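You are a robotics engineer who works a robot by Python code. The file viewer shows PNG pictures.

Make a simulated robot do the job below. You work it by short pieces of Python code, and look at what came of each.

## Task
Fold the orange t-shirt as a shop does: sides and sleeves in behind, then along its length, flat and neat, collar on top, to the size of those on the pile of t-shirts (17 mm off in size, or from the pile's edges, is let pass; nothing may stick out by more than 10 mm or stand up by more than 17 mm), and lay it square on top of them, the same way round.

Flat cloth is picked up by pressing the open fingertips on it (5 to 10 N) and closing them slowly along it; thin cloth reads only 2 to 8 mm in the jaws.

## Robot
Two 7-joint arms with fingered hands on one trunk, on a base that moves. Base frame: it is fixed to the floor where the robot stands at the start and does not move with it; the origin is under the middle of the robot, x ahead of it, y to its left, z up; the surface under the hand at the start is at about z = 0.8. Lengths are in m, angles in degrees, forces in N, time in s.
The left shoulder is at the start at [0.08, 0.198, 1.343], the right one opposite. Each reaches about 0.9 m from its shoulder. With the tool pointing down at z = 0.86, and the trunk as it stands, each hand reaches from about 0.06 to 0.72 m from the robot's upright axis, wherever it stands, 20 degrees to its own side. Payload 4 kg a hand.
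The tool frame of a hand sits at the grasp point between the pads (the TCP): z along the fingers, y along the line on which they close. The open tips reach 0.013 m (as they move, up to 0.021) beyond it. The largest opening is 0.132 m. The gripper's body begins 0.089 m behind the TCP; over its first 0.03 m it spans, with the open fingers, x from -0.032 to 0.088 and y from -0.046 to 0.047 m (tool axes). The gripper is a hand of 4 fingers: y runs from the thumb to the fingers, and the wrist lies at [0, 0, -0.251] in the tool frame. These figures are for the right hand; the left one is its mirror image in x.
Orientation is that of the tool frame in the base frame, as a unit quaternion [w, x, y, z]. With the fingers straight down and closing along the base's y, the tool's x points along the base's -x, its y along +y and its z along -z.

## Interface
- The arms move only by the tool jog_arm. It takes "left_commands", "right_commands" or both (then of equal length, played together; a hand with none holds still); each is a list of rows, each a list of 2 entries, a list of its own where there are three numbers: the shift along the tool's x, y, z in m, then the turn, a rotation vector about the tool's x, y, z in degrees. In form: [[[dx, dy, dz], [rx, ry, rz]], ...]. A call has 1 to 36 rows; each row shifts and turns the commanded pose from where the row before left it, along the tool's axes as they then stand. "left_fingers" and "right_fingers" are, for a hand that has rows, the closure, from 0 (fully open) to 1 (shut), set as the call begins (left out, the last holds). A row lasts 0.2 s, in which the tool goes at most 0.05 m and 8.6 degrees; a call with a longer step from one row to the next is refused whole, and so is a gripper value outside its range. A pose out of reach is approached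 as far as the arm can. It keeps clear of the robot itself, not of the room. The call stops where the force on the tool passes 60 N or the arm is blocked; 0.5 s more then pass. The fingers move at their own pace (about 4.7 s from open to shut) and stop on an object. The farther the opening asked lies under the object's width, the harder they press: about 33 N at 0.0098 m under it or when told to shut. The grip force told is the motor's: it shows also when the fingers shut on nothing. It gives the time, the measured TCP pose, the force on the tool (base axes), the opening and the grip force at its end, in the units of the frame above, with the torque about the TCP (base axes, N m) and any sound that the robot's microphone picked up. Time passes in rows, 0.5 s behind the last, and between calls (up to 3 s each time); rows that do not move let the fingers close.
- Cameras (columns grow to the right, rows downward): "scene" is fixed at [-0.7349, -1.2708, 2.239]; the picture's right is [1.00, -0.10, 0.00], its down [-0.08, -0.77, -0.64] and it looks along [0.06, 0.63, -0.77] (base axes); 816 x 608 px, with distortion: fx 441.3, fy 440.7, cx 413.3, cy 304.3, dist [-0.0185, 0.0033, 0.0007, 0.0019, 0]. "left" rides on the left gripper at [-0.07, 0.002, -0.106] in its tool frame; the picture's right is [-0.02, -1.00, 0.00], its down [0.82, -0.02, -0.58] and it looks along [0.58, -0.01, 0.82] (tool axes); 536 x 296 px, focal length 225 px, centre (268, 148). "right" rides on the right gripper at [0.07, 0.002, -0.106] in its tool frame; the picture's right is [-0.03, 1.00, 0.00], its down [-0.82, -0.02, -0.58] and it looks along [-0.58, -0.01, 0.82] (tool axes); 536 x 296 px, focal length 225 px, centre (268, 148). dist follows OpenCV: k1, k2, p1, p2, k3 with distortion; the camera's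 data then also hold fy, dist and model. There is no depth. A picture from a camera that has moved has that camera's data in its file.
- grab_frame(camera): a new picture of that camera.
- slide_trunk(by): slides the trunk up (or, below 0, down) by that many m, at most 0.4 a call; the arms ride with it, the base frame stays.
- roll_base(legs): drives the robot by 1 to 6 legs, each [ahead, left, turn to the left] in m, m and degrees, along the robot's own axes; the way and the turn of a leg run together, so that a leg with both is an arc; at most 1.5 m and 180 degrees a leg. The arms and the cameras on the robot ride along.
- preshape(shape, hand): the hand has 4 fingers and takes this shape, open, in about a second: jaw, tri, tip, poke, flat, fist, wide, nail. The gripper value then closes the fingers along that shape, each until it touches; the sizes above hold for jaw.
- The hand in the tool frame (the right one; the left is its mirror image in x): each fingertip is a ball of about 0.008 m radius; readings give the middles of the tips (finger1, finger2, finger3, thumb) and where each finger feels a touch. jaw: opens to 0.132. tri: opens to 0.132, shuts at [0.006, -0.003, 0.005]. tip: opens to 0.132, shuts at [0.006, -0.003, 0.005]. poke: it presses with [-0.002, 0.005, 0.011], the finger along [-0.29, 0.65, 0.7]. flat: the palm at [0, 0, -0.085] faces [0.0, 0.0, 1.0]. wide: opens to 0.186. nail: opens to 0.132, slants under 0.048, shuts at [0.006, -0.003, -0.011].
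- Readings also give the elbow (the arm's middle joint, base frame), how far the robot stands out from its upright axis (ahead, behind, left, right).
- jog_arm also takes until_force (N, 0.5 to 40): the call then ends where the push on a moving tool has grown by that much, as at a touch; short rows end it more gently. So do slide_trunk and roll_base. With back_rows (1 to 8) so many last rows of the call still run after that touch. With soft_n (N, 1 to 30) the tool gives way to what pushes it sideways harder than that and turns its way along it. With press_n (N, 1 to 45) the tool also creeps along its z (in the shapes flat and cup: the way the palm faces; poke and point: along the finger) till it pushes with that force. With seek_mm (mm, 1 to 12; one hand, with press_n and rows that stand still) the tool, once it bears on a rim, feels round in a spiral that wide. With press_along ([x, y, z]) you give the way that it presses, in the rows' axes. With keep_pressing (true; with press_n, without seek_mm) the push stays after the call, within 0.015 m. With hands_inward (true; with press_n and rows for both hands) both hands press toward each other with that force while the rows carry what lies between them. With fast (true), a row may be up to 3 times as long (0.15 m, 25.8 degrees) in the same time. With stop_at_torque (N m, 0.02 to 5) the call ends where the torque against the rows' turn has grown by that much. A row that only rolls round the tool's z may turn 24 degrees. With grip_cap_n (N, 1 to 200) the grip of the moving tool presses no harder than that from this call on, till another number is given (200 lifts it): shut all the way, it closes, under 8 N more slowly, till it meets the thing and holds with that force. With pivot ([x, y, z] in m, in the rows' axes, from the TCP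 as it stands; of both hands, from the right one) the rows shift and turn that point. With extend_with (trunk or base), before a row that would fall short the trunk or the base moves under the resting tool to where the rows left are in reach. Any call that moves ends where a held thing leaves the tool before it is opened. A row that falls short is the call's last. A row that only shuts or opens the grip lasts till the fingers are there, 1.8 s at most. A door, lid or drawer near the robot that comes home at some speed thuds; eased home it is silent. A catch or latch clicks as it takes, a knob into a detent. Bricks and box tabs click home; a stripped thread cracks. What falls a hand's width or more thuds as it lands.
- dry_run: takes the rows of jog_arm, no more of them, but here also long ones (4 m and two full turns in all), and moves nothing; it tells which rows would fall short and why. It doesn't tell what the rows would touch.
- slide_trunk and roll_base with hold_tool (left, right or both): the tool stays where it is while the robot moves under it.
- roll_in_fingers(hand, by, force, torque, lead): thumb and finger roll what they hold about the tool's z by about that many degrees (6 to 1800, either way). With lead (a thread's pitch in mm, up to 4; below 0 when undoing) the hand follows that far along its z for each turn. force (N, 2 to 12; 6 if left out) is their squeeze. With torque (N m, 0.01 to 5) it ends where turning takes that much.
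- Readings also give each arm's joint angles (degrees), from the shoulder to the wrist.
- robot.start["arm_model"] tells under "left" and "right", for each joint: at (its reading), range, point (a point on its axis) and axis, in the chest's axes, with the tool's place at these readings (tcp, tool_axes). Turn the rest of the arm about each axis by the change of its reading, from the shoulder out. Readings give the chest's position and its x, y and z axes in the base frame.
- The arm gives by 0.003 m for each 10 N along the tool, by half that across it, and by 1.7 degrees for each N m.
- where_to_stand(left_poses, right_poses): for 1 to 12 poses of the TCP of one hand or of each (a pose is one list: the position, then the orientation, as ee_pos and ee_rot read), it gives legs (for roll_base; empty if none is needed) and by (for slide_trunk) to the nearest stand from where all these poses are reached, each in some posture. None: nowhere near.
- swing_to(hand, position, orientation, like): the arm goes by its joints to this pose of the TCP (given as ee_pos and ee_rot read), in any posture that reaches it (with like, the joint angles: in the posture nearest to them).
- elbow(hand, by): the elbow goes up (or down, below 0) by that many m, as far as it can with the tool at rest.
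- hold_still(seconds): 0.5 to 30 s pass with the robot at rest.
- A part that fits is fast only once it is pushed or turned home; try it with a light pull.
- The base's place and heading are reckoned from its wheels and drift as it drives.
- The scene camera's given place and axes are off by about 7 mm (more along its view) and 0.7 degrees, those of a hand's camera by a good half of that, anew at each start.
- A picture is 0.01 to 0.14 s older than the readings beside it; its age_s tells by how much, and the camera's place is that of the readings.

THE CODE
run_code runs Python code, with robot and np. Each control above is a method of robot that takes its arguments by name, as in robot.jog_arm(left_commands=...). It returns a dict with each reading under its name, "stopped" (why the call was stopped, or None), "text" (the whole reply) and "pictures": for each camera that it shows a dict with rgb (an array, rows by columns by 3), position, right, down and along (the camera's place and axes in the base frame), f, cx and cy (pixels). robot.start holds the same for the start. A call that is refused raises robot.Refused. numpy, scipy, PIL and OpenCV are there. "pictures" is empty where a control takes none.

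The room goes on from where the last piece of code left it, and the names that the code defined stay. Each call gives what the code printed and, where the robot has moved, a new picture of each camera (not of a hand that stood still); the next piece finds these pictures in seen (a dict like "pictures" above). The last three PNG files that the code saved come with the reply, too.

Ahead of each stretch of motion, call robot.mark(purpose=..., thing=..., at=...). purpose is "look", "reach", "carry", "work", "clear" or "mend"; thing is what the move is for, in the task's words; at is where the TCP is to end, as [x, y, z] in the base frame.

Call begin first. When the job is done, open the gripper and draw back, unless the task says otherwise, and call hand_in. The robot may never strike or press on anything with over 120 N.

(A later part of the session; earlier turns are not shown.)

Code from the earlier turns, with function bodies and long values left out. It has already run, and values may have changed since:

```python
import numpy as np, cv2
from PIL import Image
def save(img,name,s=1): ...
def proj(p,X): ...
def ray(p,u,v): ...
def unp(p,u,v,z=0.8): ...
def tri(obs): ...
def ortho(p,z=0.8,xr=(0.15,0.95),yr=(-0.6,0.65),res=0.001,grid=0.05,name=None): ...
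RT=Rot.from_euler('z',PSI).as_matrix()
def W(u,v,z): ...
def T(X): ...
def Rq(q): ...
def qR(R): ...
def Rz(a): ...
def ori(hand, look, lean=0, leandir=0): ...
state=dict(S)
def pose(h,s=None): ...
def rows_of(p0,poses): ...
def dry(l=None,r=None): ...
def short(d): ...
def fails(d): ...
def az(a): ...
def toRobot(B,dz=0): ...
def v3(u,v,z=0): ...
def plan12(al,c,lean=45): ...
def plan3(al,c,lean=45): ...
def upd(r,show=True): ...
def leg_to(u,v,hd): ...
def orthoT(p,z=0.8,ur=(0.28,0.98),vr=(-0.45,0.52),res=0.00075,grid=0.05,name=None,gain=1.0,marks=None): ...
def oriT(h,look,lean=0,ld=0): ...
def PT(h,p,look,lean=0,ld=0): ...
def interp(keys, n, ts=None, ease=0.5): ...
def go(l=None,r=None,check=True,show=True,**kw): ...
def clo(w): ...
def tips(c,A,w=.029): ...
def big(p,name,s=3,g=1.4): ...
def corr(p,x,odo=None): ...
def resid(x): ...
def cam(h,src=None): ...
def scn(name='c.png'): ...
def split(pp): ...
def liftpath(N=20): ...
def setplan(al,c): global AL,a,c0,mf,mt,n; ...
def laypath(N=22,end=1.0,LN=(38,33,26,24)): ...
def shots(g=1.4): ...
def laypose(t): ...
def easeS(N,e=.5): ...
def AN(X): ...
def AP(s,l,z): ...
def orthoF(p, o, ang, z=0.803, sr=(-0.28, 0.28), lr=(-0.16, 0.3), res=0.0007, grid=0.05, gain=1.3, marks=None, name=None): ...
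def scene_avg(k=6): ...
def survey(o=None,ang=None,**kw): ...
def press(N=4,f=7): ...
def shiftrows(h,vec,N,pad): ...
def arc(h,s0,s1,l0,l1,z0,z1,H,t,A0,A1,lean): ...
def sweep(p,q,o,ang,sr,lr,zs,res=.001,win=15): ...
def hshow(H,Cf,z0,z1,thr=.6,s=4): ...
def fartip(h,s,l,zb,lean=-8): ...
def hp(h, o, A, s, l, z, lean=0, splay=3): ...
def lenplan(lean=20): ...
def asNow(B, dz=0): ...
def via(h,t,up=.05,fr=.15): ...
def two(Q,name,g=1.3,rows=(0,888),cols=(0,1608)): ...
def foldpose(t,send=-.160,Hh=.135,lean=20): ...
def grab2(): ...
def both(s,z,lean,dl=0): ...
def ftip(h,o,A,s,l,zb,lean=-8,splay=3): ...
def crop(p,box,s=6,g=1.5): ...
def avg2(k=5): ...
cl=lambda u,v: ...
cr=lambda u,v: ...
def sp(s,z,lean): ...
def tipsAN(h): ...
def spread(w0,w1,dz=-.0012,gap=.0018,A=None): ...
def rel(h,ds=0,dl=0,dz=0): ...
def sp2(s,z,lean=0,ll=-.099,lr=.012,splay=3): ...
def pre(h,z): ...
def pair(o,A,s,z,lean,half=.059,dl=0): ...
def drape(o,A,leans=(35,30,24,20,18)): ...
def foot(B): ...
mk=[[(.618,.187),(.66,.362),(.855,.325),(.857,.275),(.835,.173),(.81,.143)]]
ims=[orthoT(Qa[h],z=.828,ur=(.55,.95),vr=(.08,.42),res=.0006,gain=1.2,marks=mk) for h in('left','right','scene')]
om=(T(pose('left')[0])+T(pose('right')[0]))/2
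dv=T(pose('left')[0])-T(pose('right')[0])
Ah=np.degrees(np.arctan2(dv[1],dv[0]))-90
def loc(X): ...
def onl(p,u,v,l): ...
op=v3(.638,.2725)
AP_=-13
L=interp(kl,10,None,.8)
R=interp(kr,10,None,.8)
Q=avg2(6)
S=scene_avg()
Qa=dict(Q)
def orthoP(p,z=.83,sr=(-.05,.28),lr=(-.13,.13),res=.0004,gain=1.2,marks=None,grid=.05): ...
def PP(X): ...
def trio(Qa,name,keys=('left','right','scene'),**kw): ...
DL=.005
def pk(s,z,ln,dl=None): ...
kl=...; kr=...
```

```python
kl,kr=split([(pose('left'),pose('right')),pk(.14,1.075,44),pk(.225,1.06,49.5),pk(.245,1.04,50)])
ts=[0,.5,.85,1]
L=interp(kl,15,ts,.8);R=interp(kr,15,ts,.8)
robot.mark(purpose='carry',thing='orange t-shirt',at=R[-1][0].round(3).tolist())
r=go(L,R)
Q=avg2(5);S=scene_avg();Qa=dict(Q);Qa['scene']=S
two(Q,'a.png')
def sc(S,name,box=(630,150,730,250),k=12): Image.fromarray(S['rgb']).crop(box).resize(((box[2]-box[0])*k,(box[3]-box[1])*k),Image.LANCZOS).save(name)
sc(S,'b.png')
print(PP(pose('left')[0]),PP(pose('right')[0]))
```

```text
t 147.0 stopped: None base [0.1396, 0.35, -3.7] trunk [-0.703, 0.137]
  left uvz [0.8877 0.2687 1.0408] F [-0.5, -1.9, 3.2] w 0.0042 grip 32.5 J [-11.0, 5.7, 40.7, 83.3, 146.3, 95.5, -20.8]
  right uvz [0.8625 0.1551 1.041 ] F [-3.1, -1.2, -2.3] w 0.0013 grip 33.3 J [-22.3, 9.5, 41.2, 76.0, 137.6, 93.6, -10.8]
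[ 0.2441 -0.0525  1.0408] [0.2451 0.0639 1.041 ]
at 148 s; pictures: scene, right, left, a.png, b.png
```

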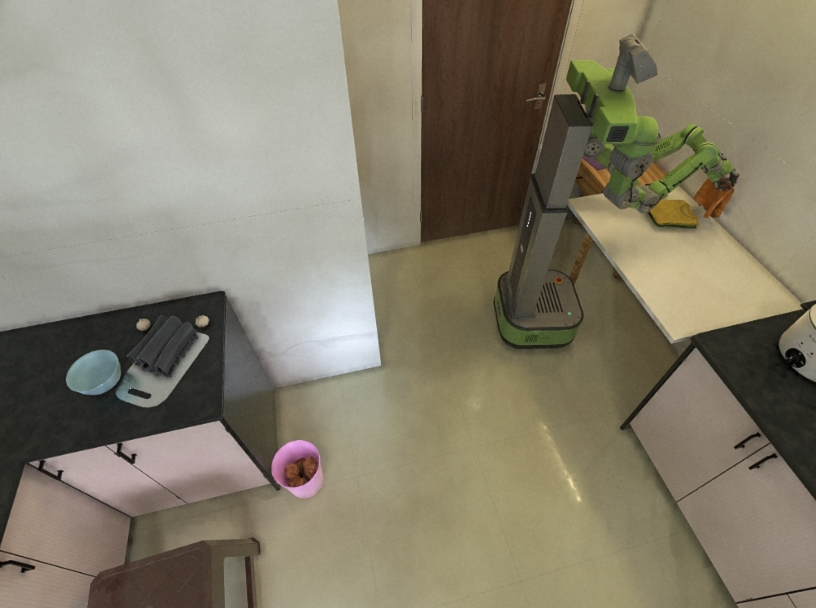

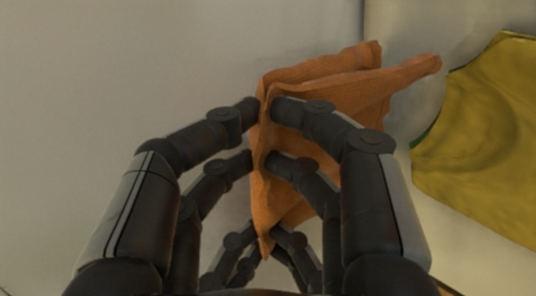

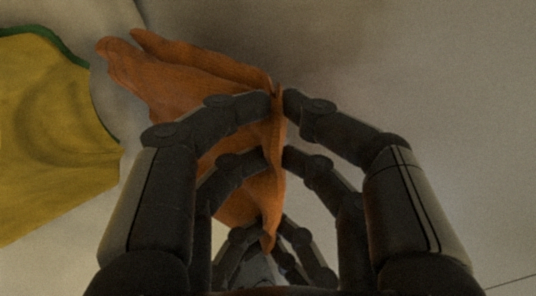

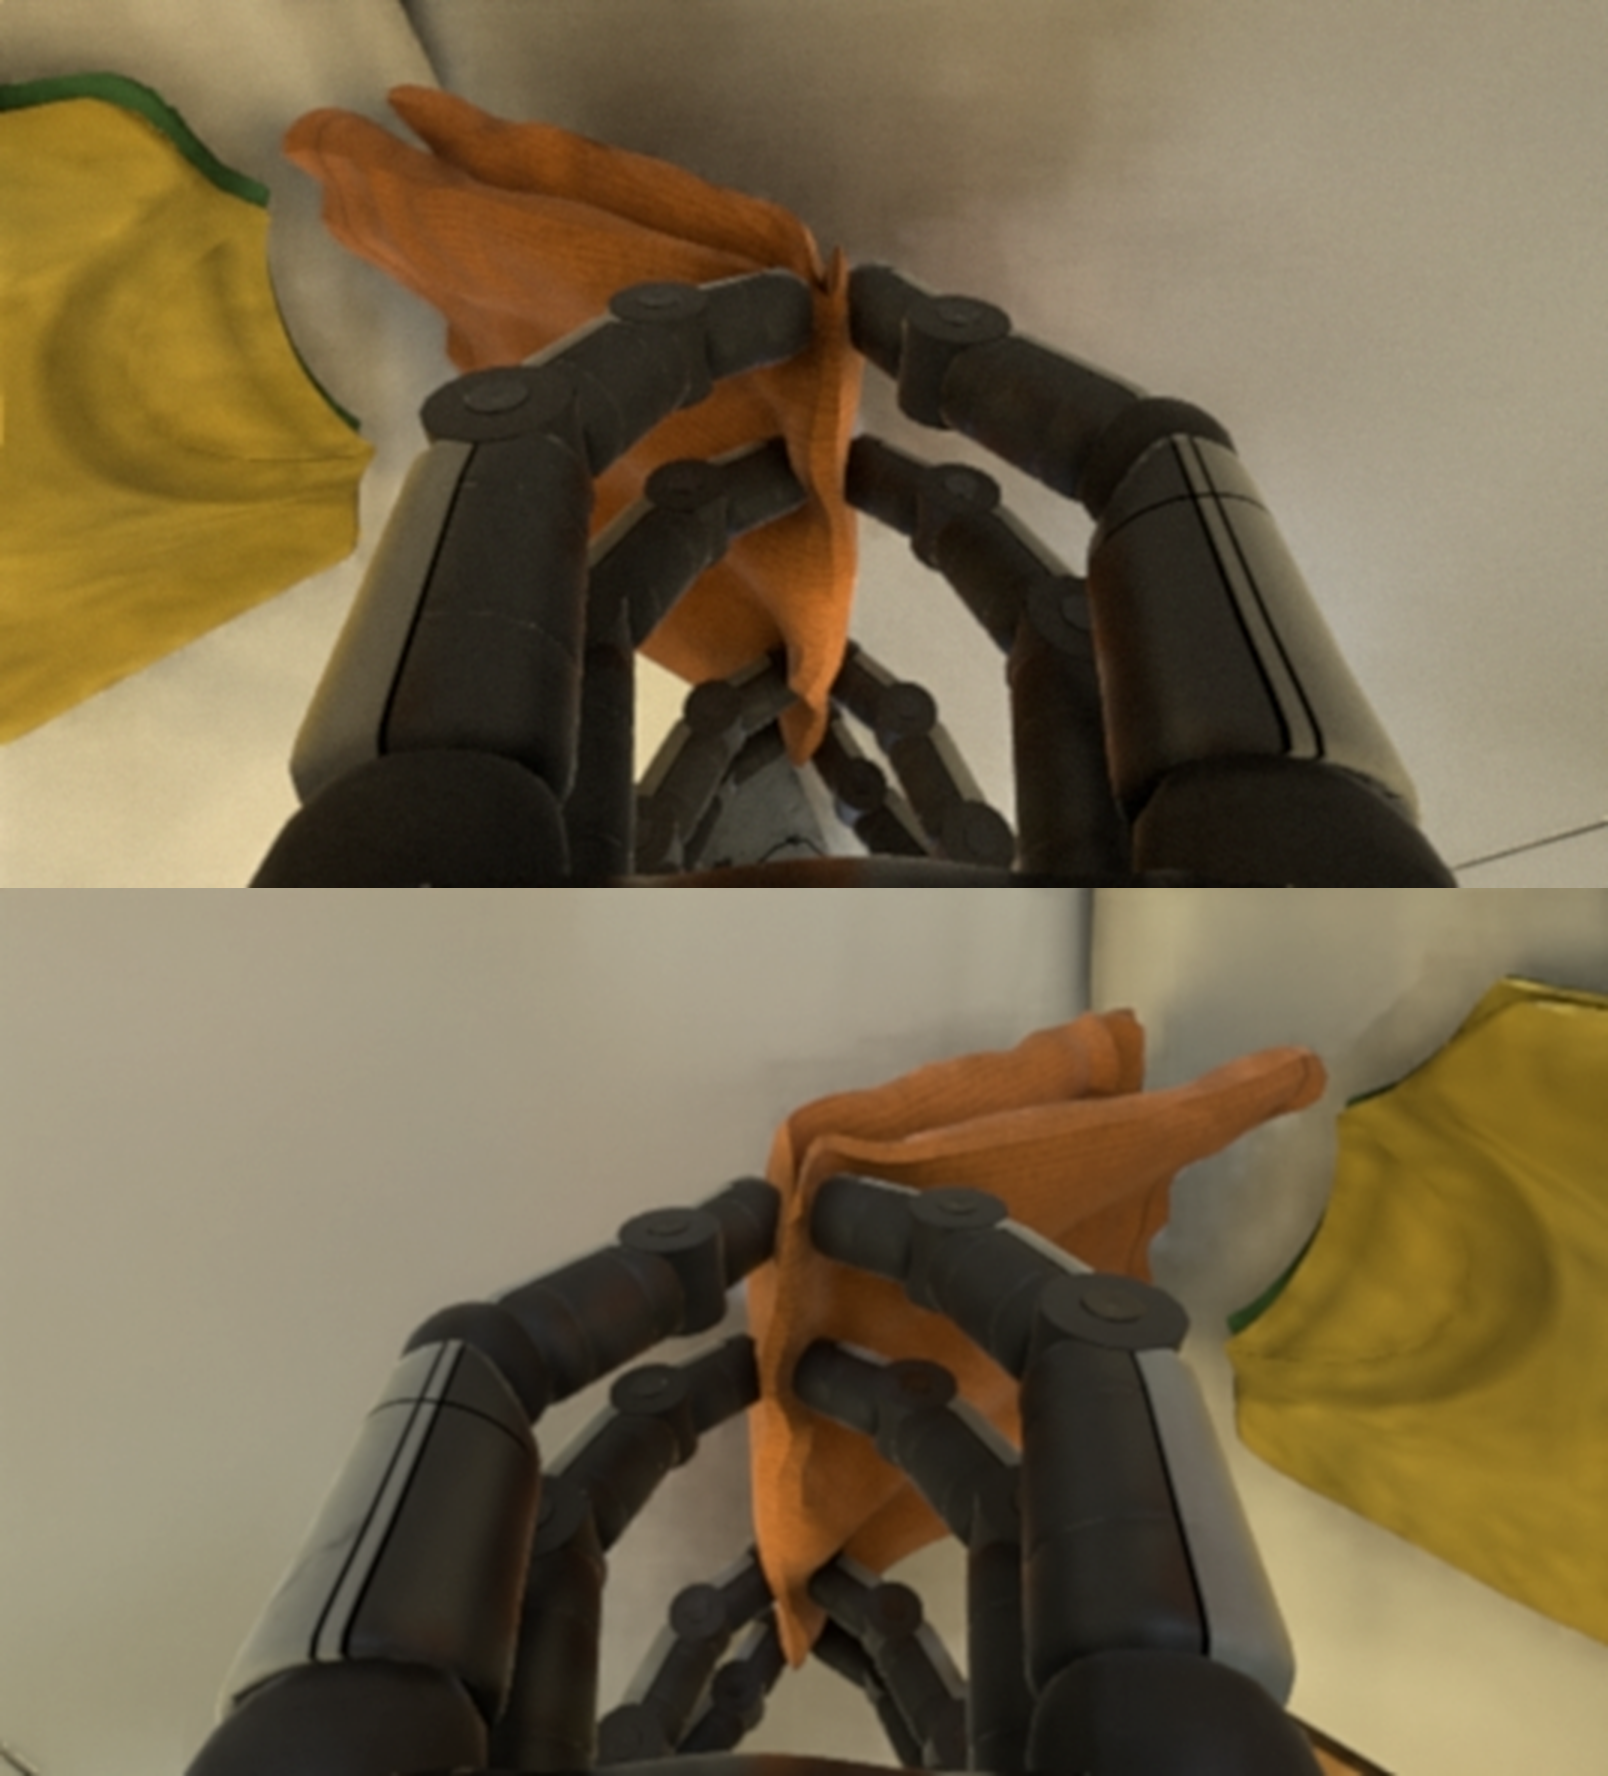

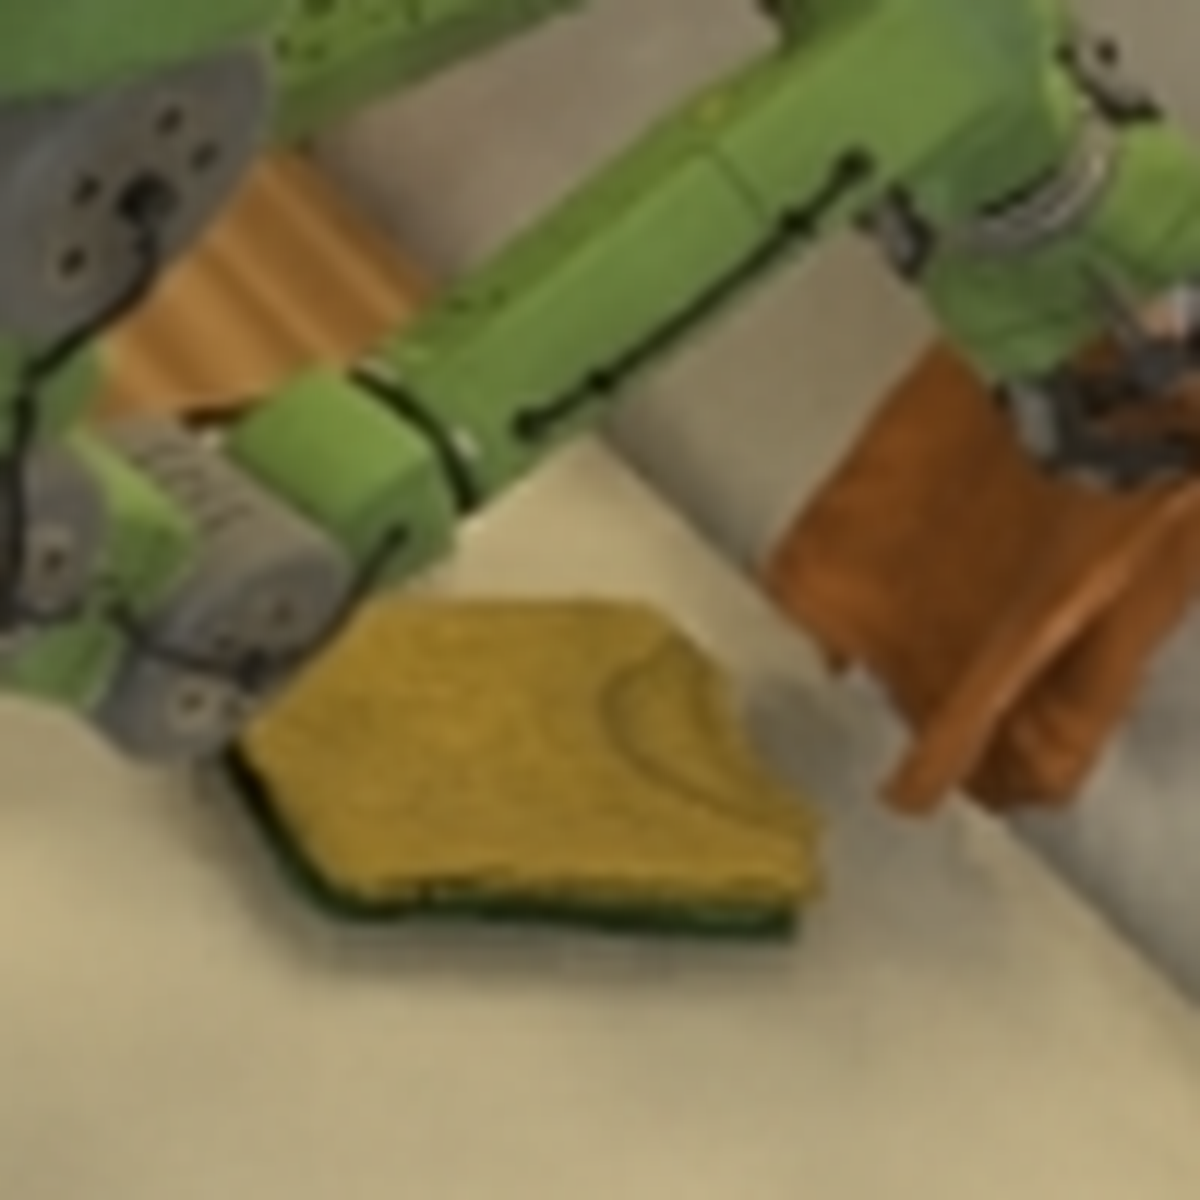

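```python
print(T(state['left_elbow']).round(3),T(state['right_elbow']).round(3))
def s12(x,y): return (S,630+x/12,150+y/12)
def Lp(x,y): return (Q['left'],x/3,y/3)
def Rp(x,y): return (Q['right'],x/3,(y-888)/3)
for nm,obs in dict(hemR=[s12(900,805),Rp(1315,1070)],colR=[s12(1070,800),Rp(1135,1012)],hemL=[s12(765,575),Lp(290,140)],
   neckR=[Lp(375,453),Rp(1338,1112)],neckL=[Lp(268,208),Rp(1226,1345)],shR=[Lp(355,552),Rp(1503,980)],colbot=[Lp(48,370),Rp(1550,1280)]).items():
    X,e=tri(obs);print(nm,PP(X),e)
trio(Qa,'a.png',z=.828)
```

```text
[0.465 0.433 1.037] [0.406 0.142 1.05 ]
hemR [0.2224 0.0733 0.8532] [array([0.4, 0.1]), array([1.2, 1.7])]
colR [0.2783 0.084  0.8644] [array([-0.1, -0. ]), array([-0.2, -0.1])]
hemL [ 0.2243 -0.0703  0.8582] [array([ 0.1, -0. ]), array([-0.4, -0.1])]
neckR [0.2171 0.0573 0.8296] [array([ 1.3, -0.4]), array([1.8, 0.3])]
neckL [ 0.2196 -0.0439  0.8266] [array([ 0.9, -0.1]), array([0.7, 0.2])]
shR [0.1943 0.0992 0.8294] [array([ 1.7, -0.7]), array([3.2, 0.3])]
colbot [0.1476 0.0049 0.7814] [array([ 0.7, -0.2]), array([0.7, 0.2])]
at 148 s; pictures: a.png
```

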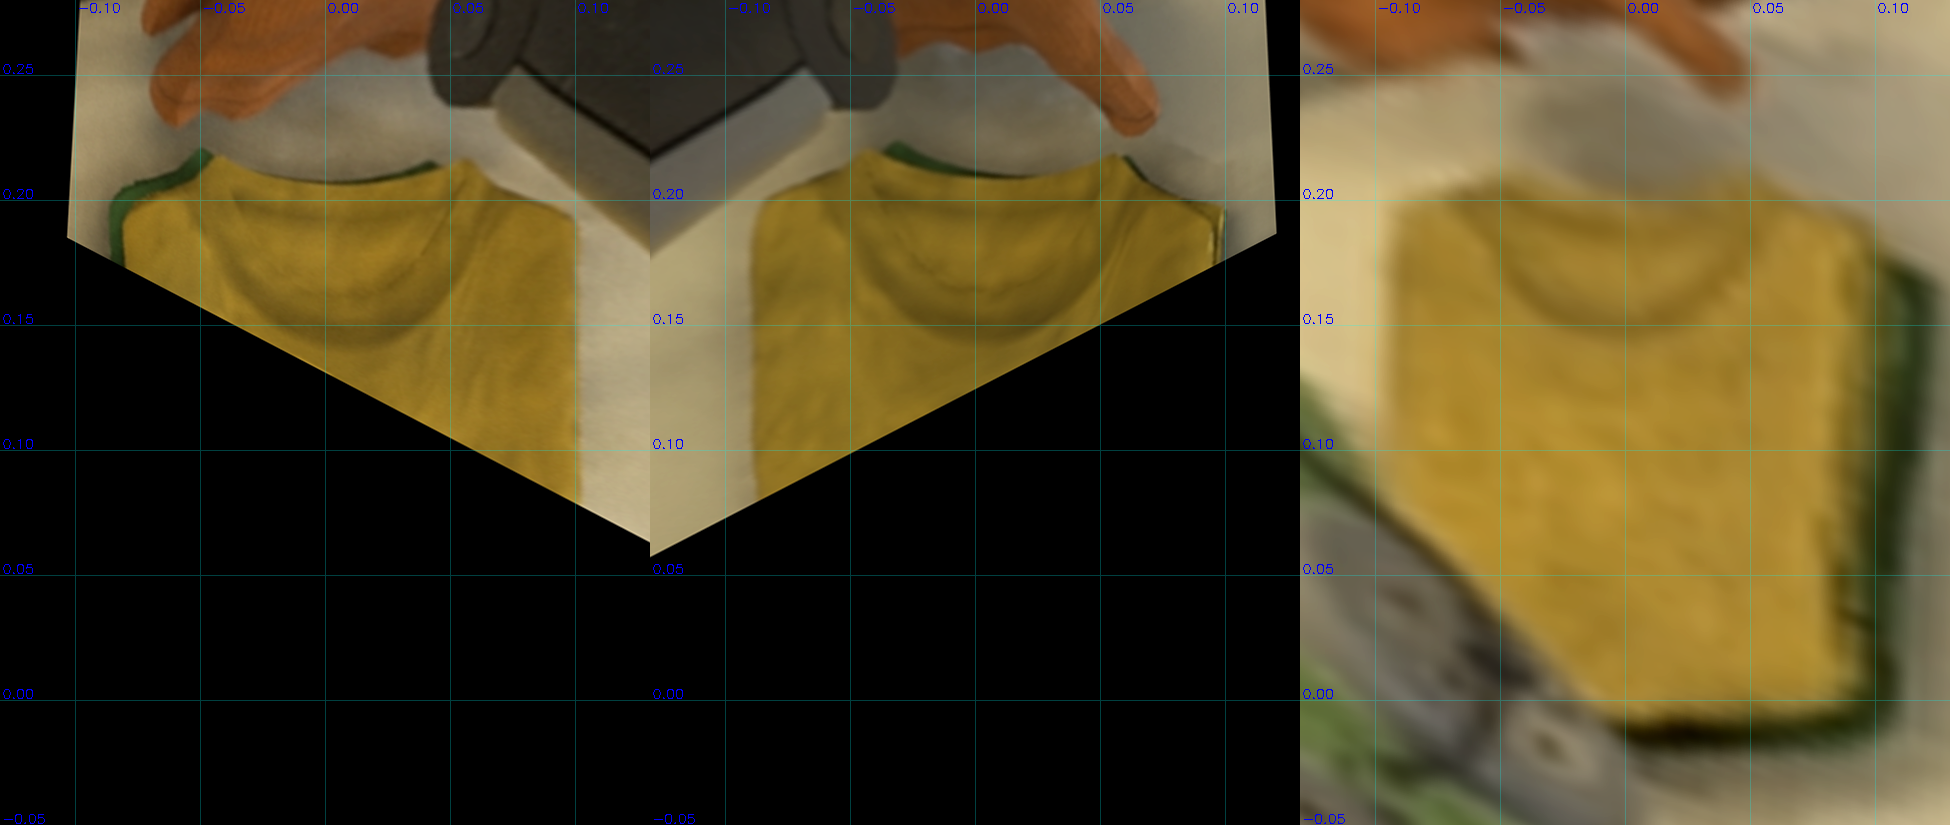

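```python
DL=.006
kl,kr=split([(pose('left'),pose('right')),pk(.243,1.016,50),pk(.226,1.003,50),pk(.19,.994,50),pk(.15,.972,50)])
ts=[0,.22,.4,.68,1]
L=interp(kl,12,ts,.5);R=interp(kr,12,ts,.5)
robot.mark(purpose='carry',thing='orange t-shirt',at=R[-1][0].round(3).tolist())
r=go(L,R)
def look(n=5,box=(630,150,730,250)):
    global Q,S,Qa
    Q=avg2(n);S=scene_avg();Qa=dict(Q);Qa['scene']=S
    two(Q,'a.png');sc(S,'b.png',box)
    print(PP(pose('left')[0]),PP(pose('right')[0]),'elbows',T(state['left_elbow']).round(3),T(state['right_elbow']).round(3))
look()
```

```text
t 151.0 stopped: None base [0.1396, 0.35, -3.7] trunk [-0.703, 0.137]
  left uvz [0.7955 0.2899 0.972 ] F [-0.8, -1.2, 2.4] w 0.0042 grip 33.0 J [-14.7, -14.9, 38.7, 100.4, 145.1, 88.8, -14.3]
  right uvz [0.7688 0.1759 0.9719] F [-2.3, -1.3, -0.3] w 0.0013 grip 33.3 J [-27.9, -10.8, 40.6, 92.5, 134.6, 89.8, -3.4]
[ 0.1496 -0.0524  0.972 ] [0.1492 0.0647 0.9719] elbows [0.367 0.471 0.992] [0.309 0.134 1.001]
at 155 s; pictures: scene, right, left, a.png, b.png
```

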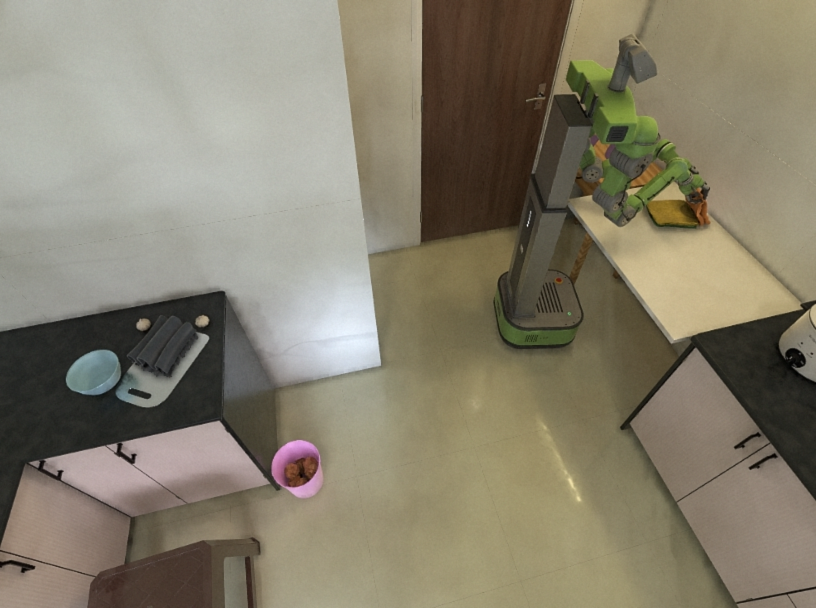

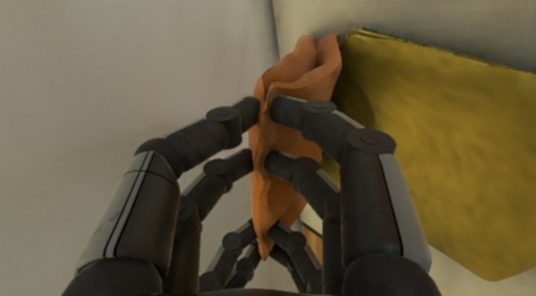

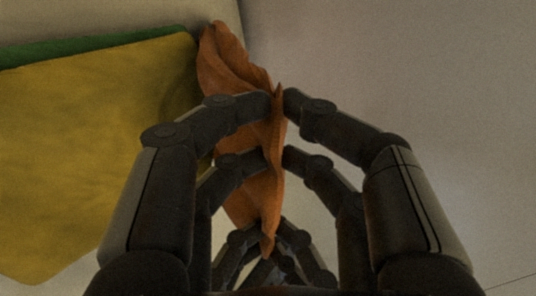

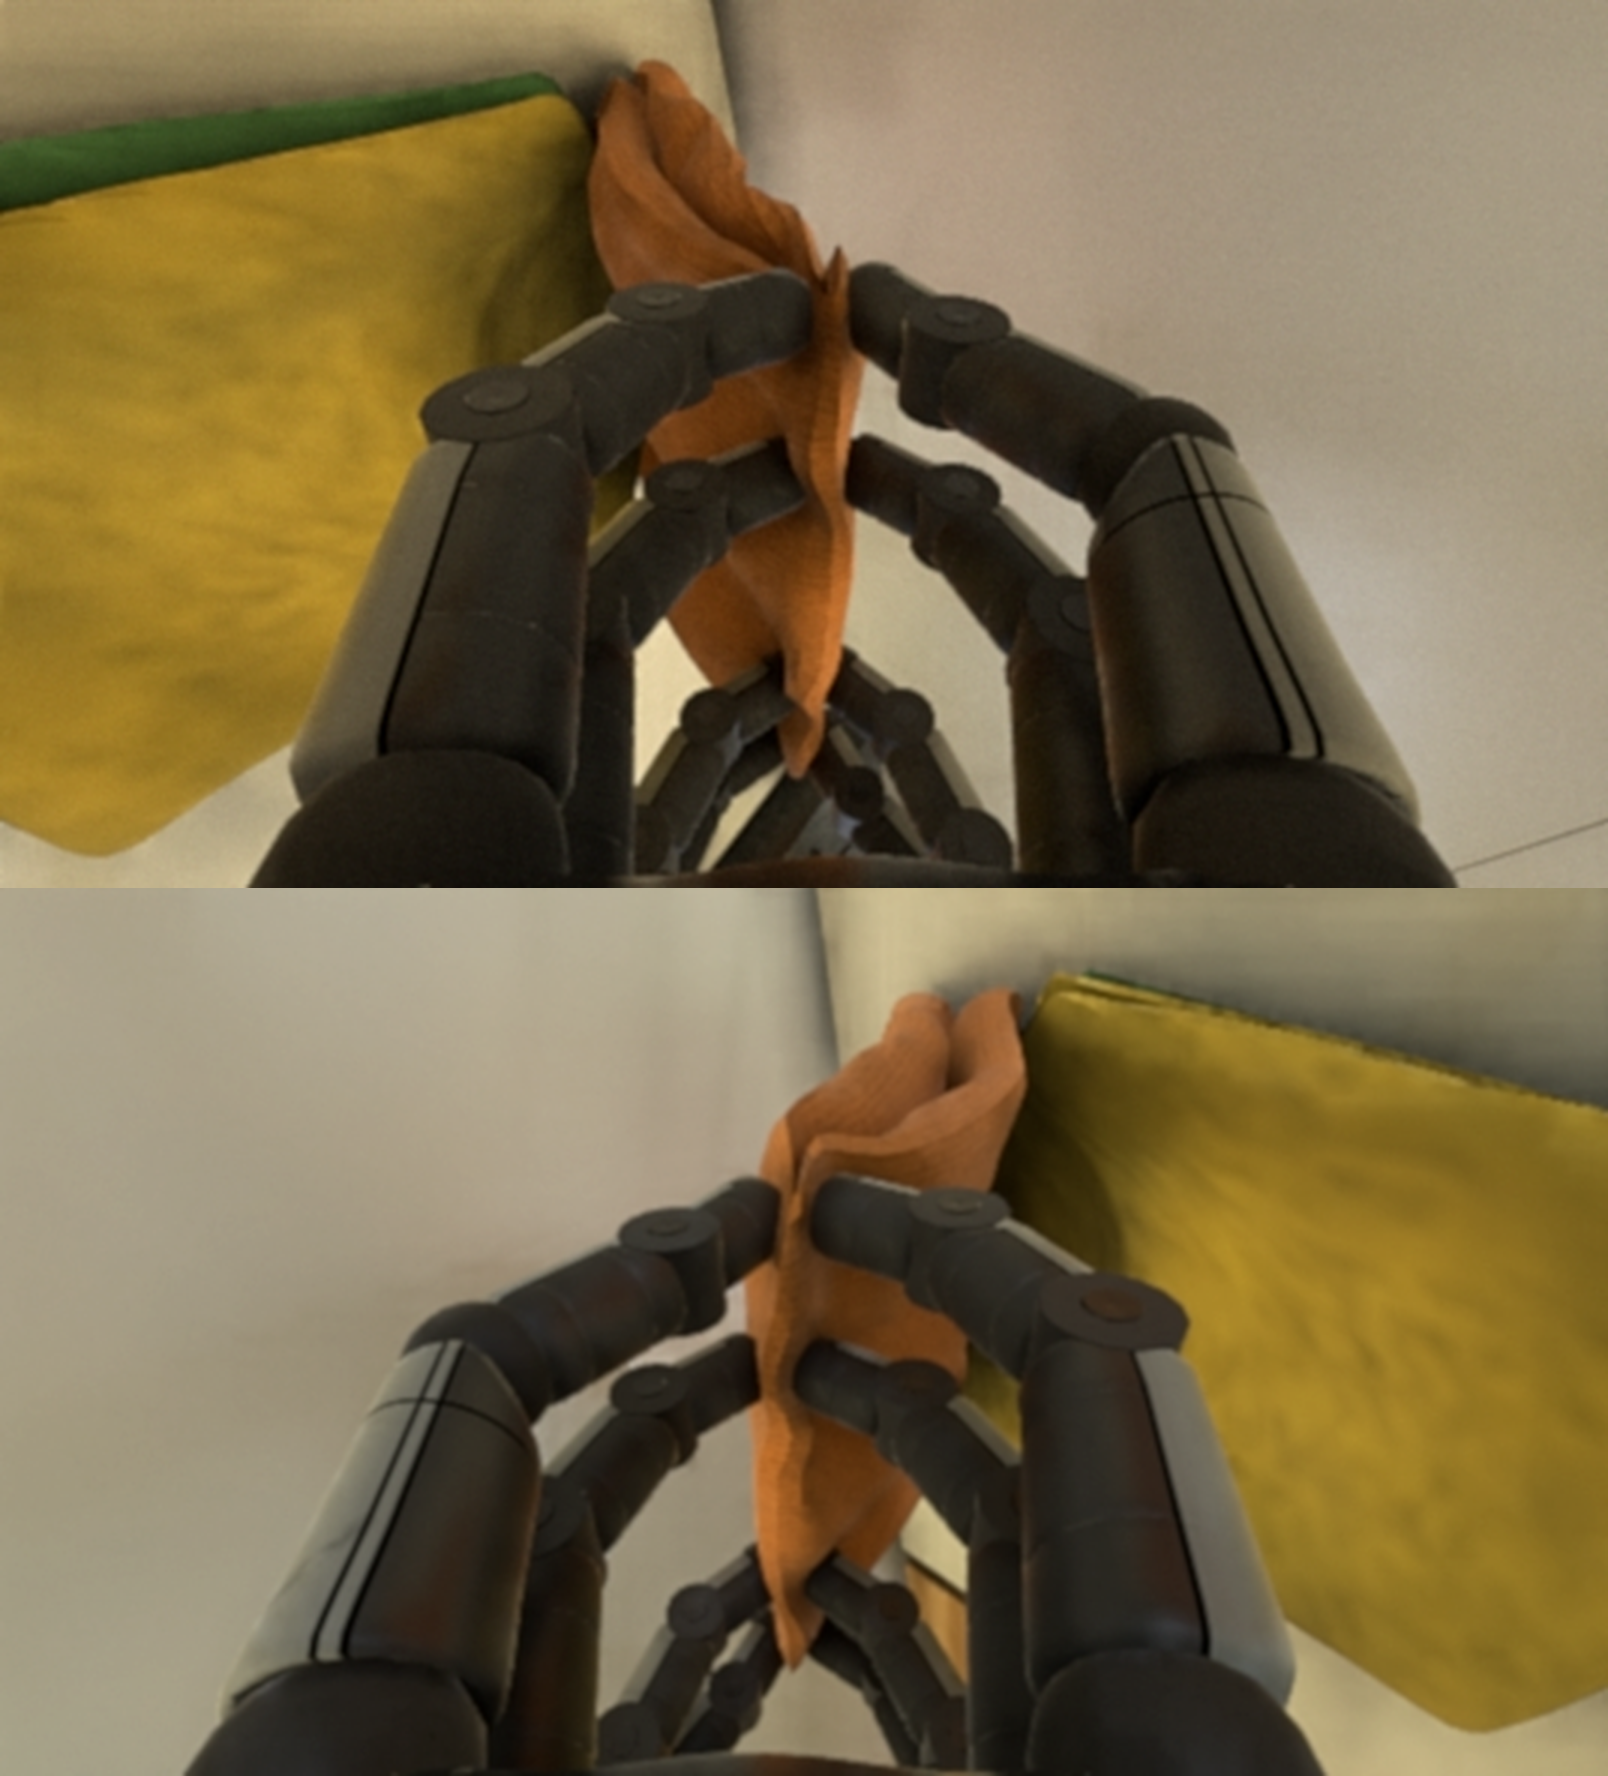

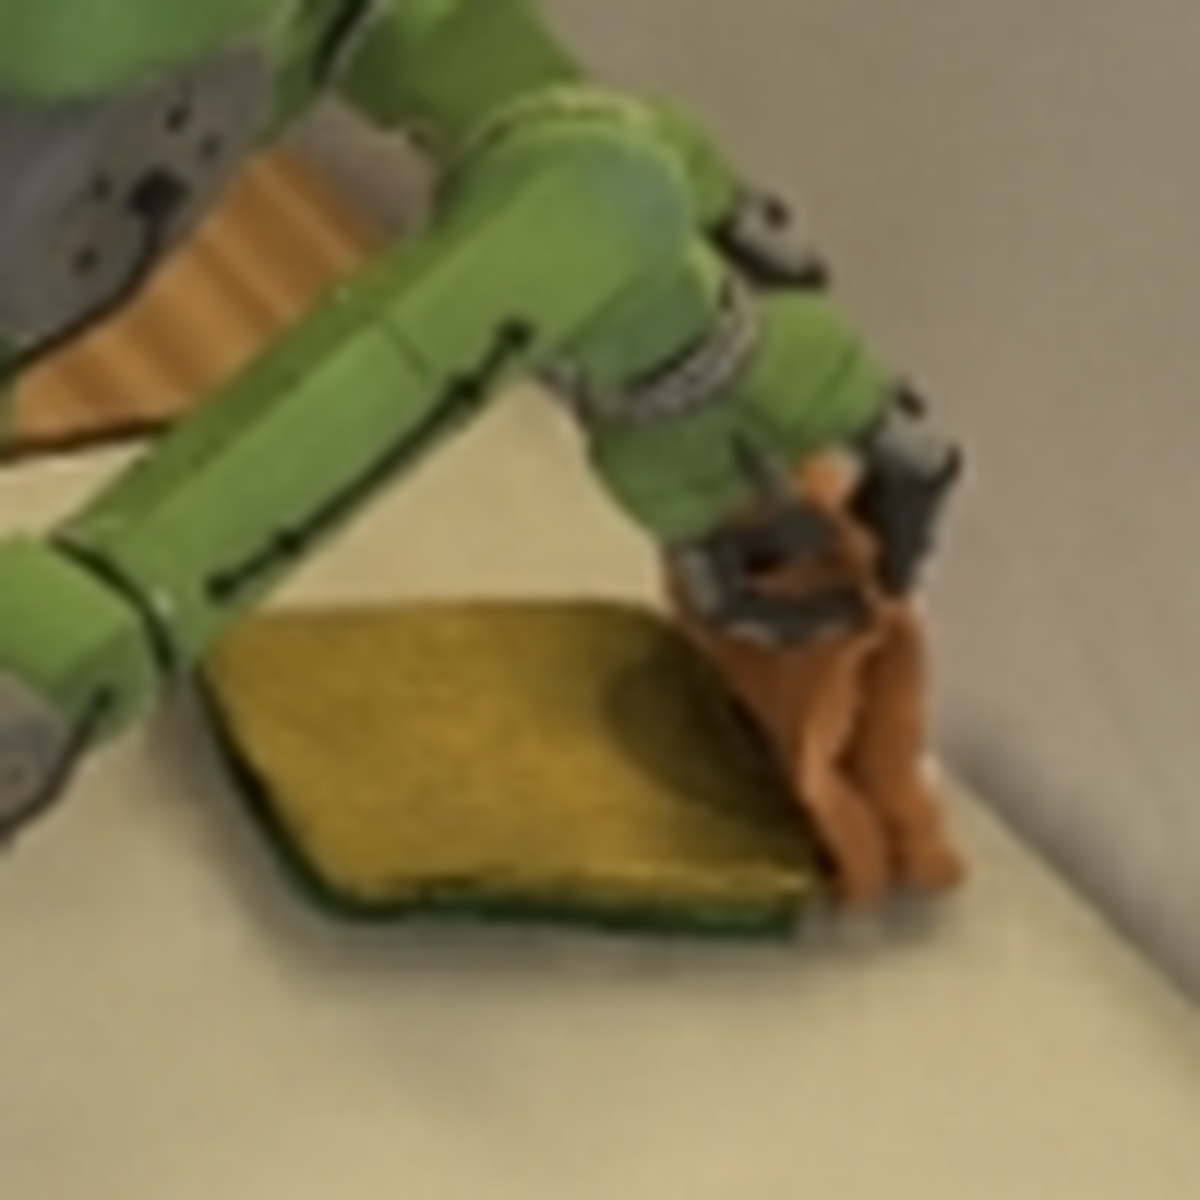

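```python
kl,kr=split([(pose('left'),pose('right')),pk(.097,.952,50),pk(.056,.91,50),pk(.034,.872,50)])
ts=[0,.36,.72,1]
L=interp(kl,13,ts,.6);R=interp(kr,13,ts,.6)
robot.mark(purpose='carry',thing='orange t-shirt',at=R[-1][0].round(3).tolist())
r=go(L,R)
look()
trio(Qa,'c.png',z=.842)
```

```text
t 157.7 stopped: None base [0.1396, 0.35, -3.7] trunk [-0.703, 0.137]
  left uvz [0.6831 0.3169 0.8721] F [-1.1, -0.9, 2.9] w 0.0042 grip 32.7 J [-21.6, -34.7, 26.8, 113.9, 145.5, 68.4, 3.5]
  right uvz [0.6564 0.2031 0.8728] F [-2.4, -0.4, -0.7] w 0.0013 grip 32.7 J [-39.8, -28.4, 31.1, 104.4, 128.4, 78.1, 18.6]
[ 0.0339 -0.0534  0.8721] [0.0335 0.0635 0.8728] elbows [0.248 0.545 0.984] [0.196 0.097 0.98 ]
at 164 s; pictures: scene, right, left, a.png, b.png, c.png
```

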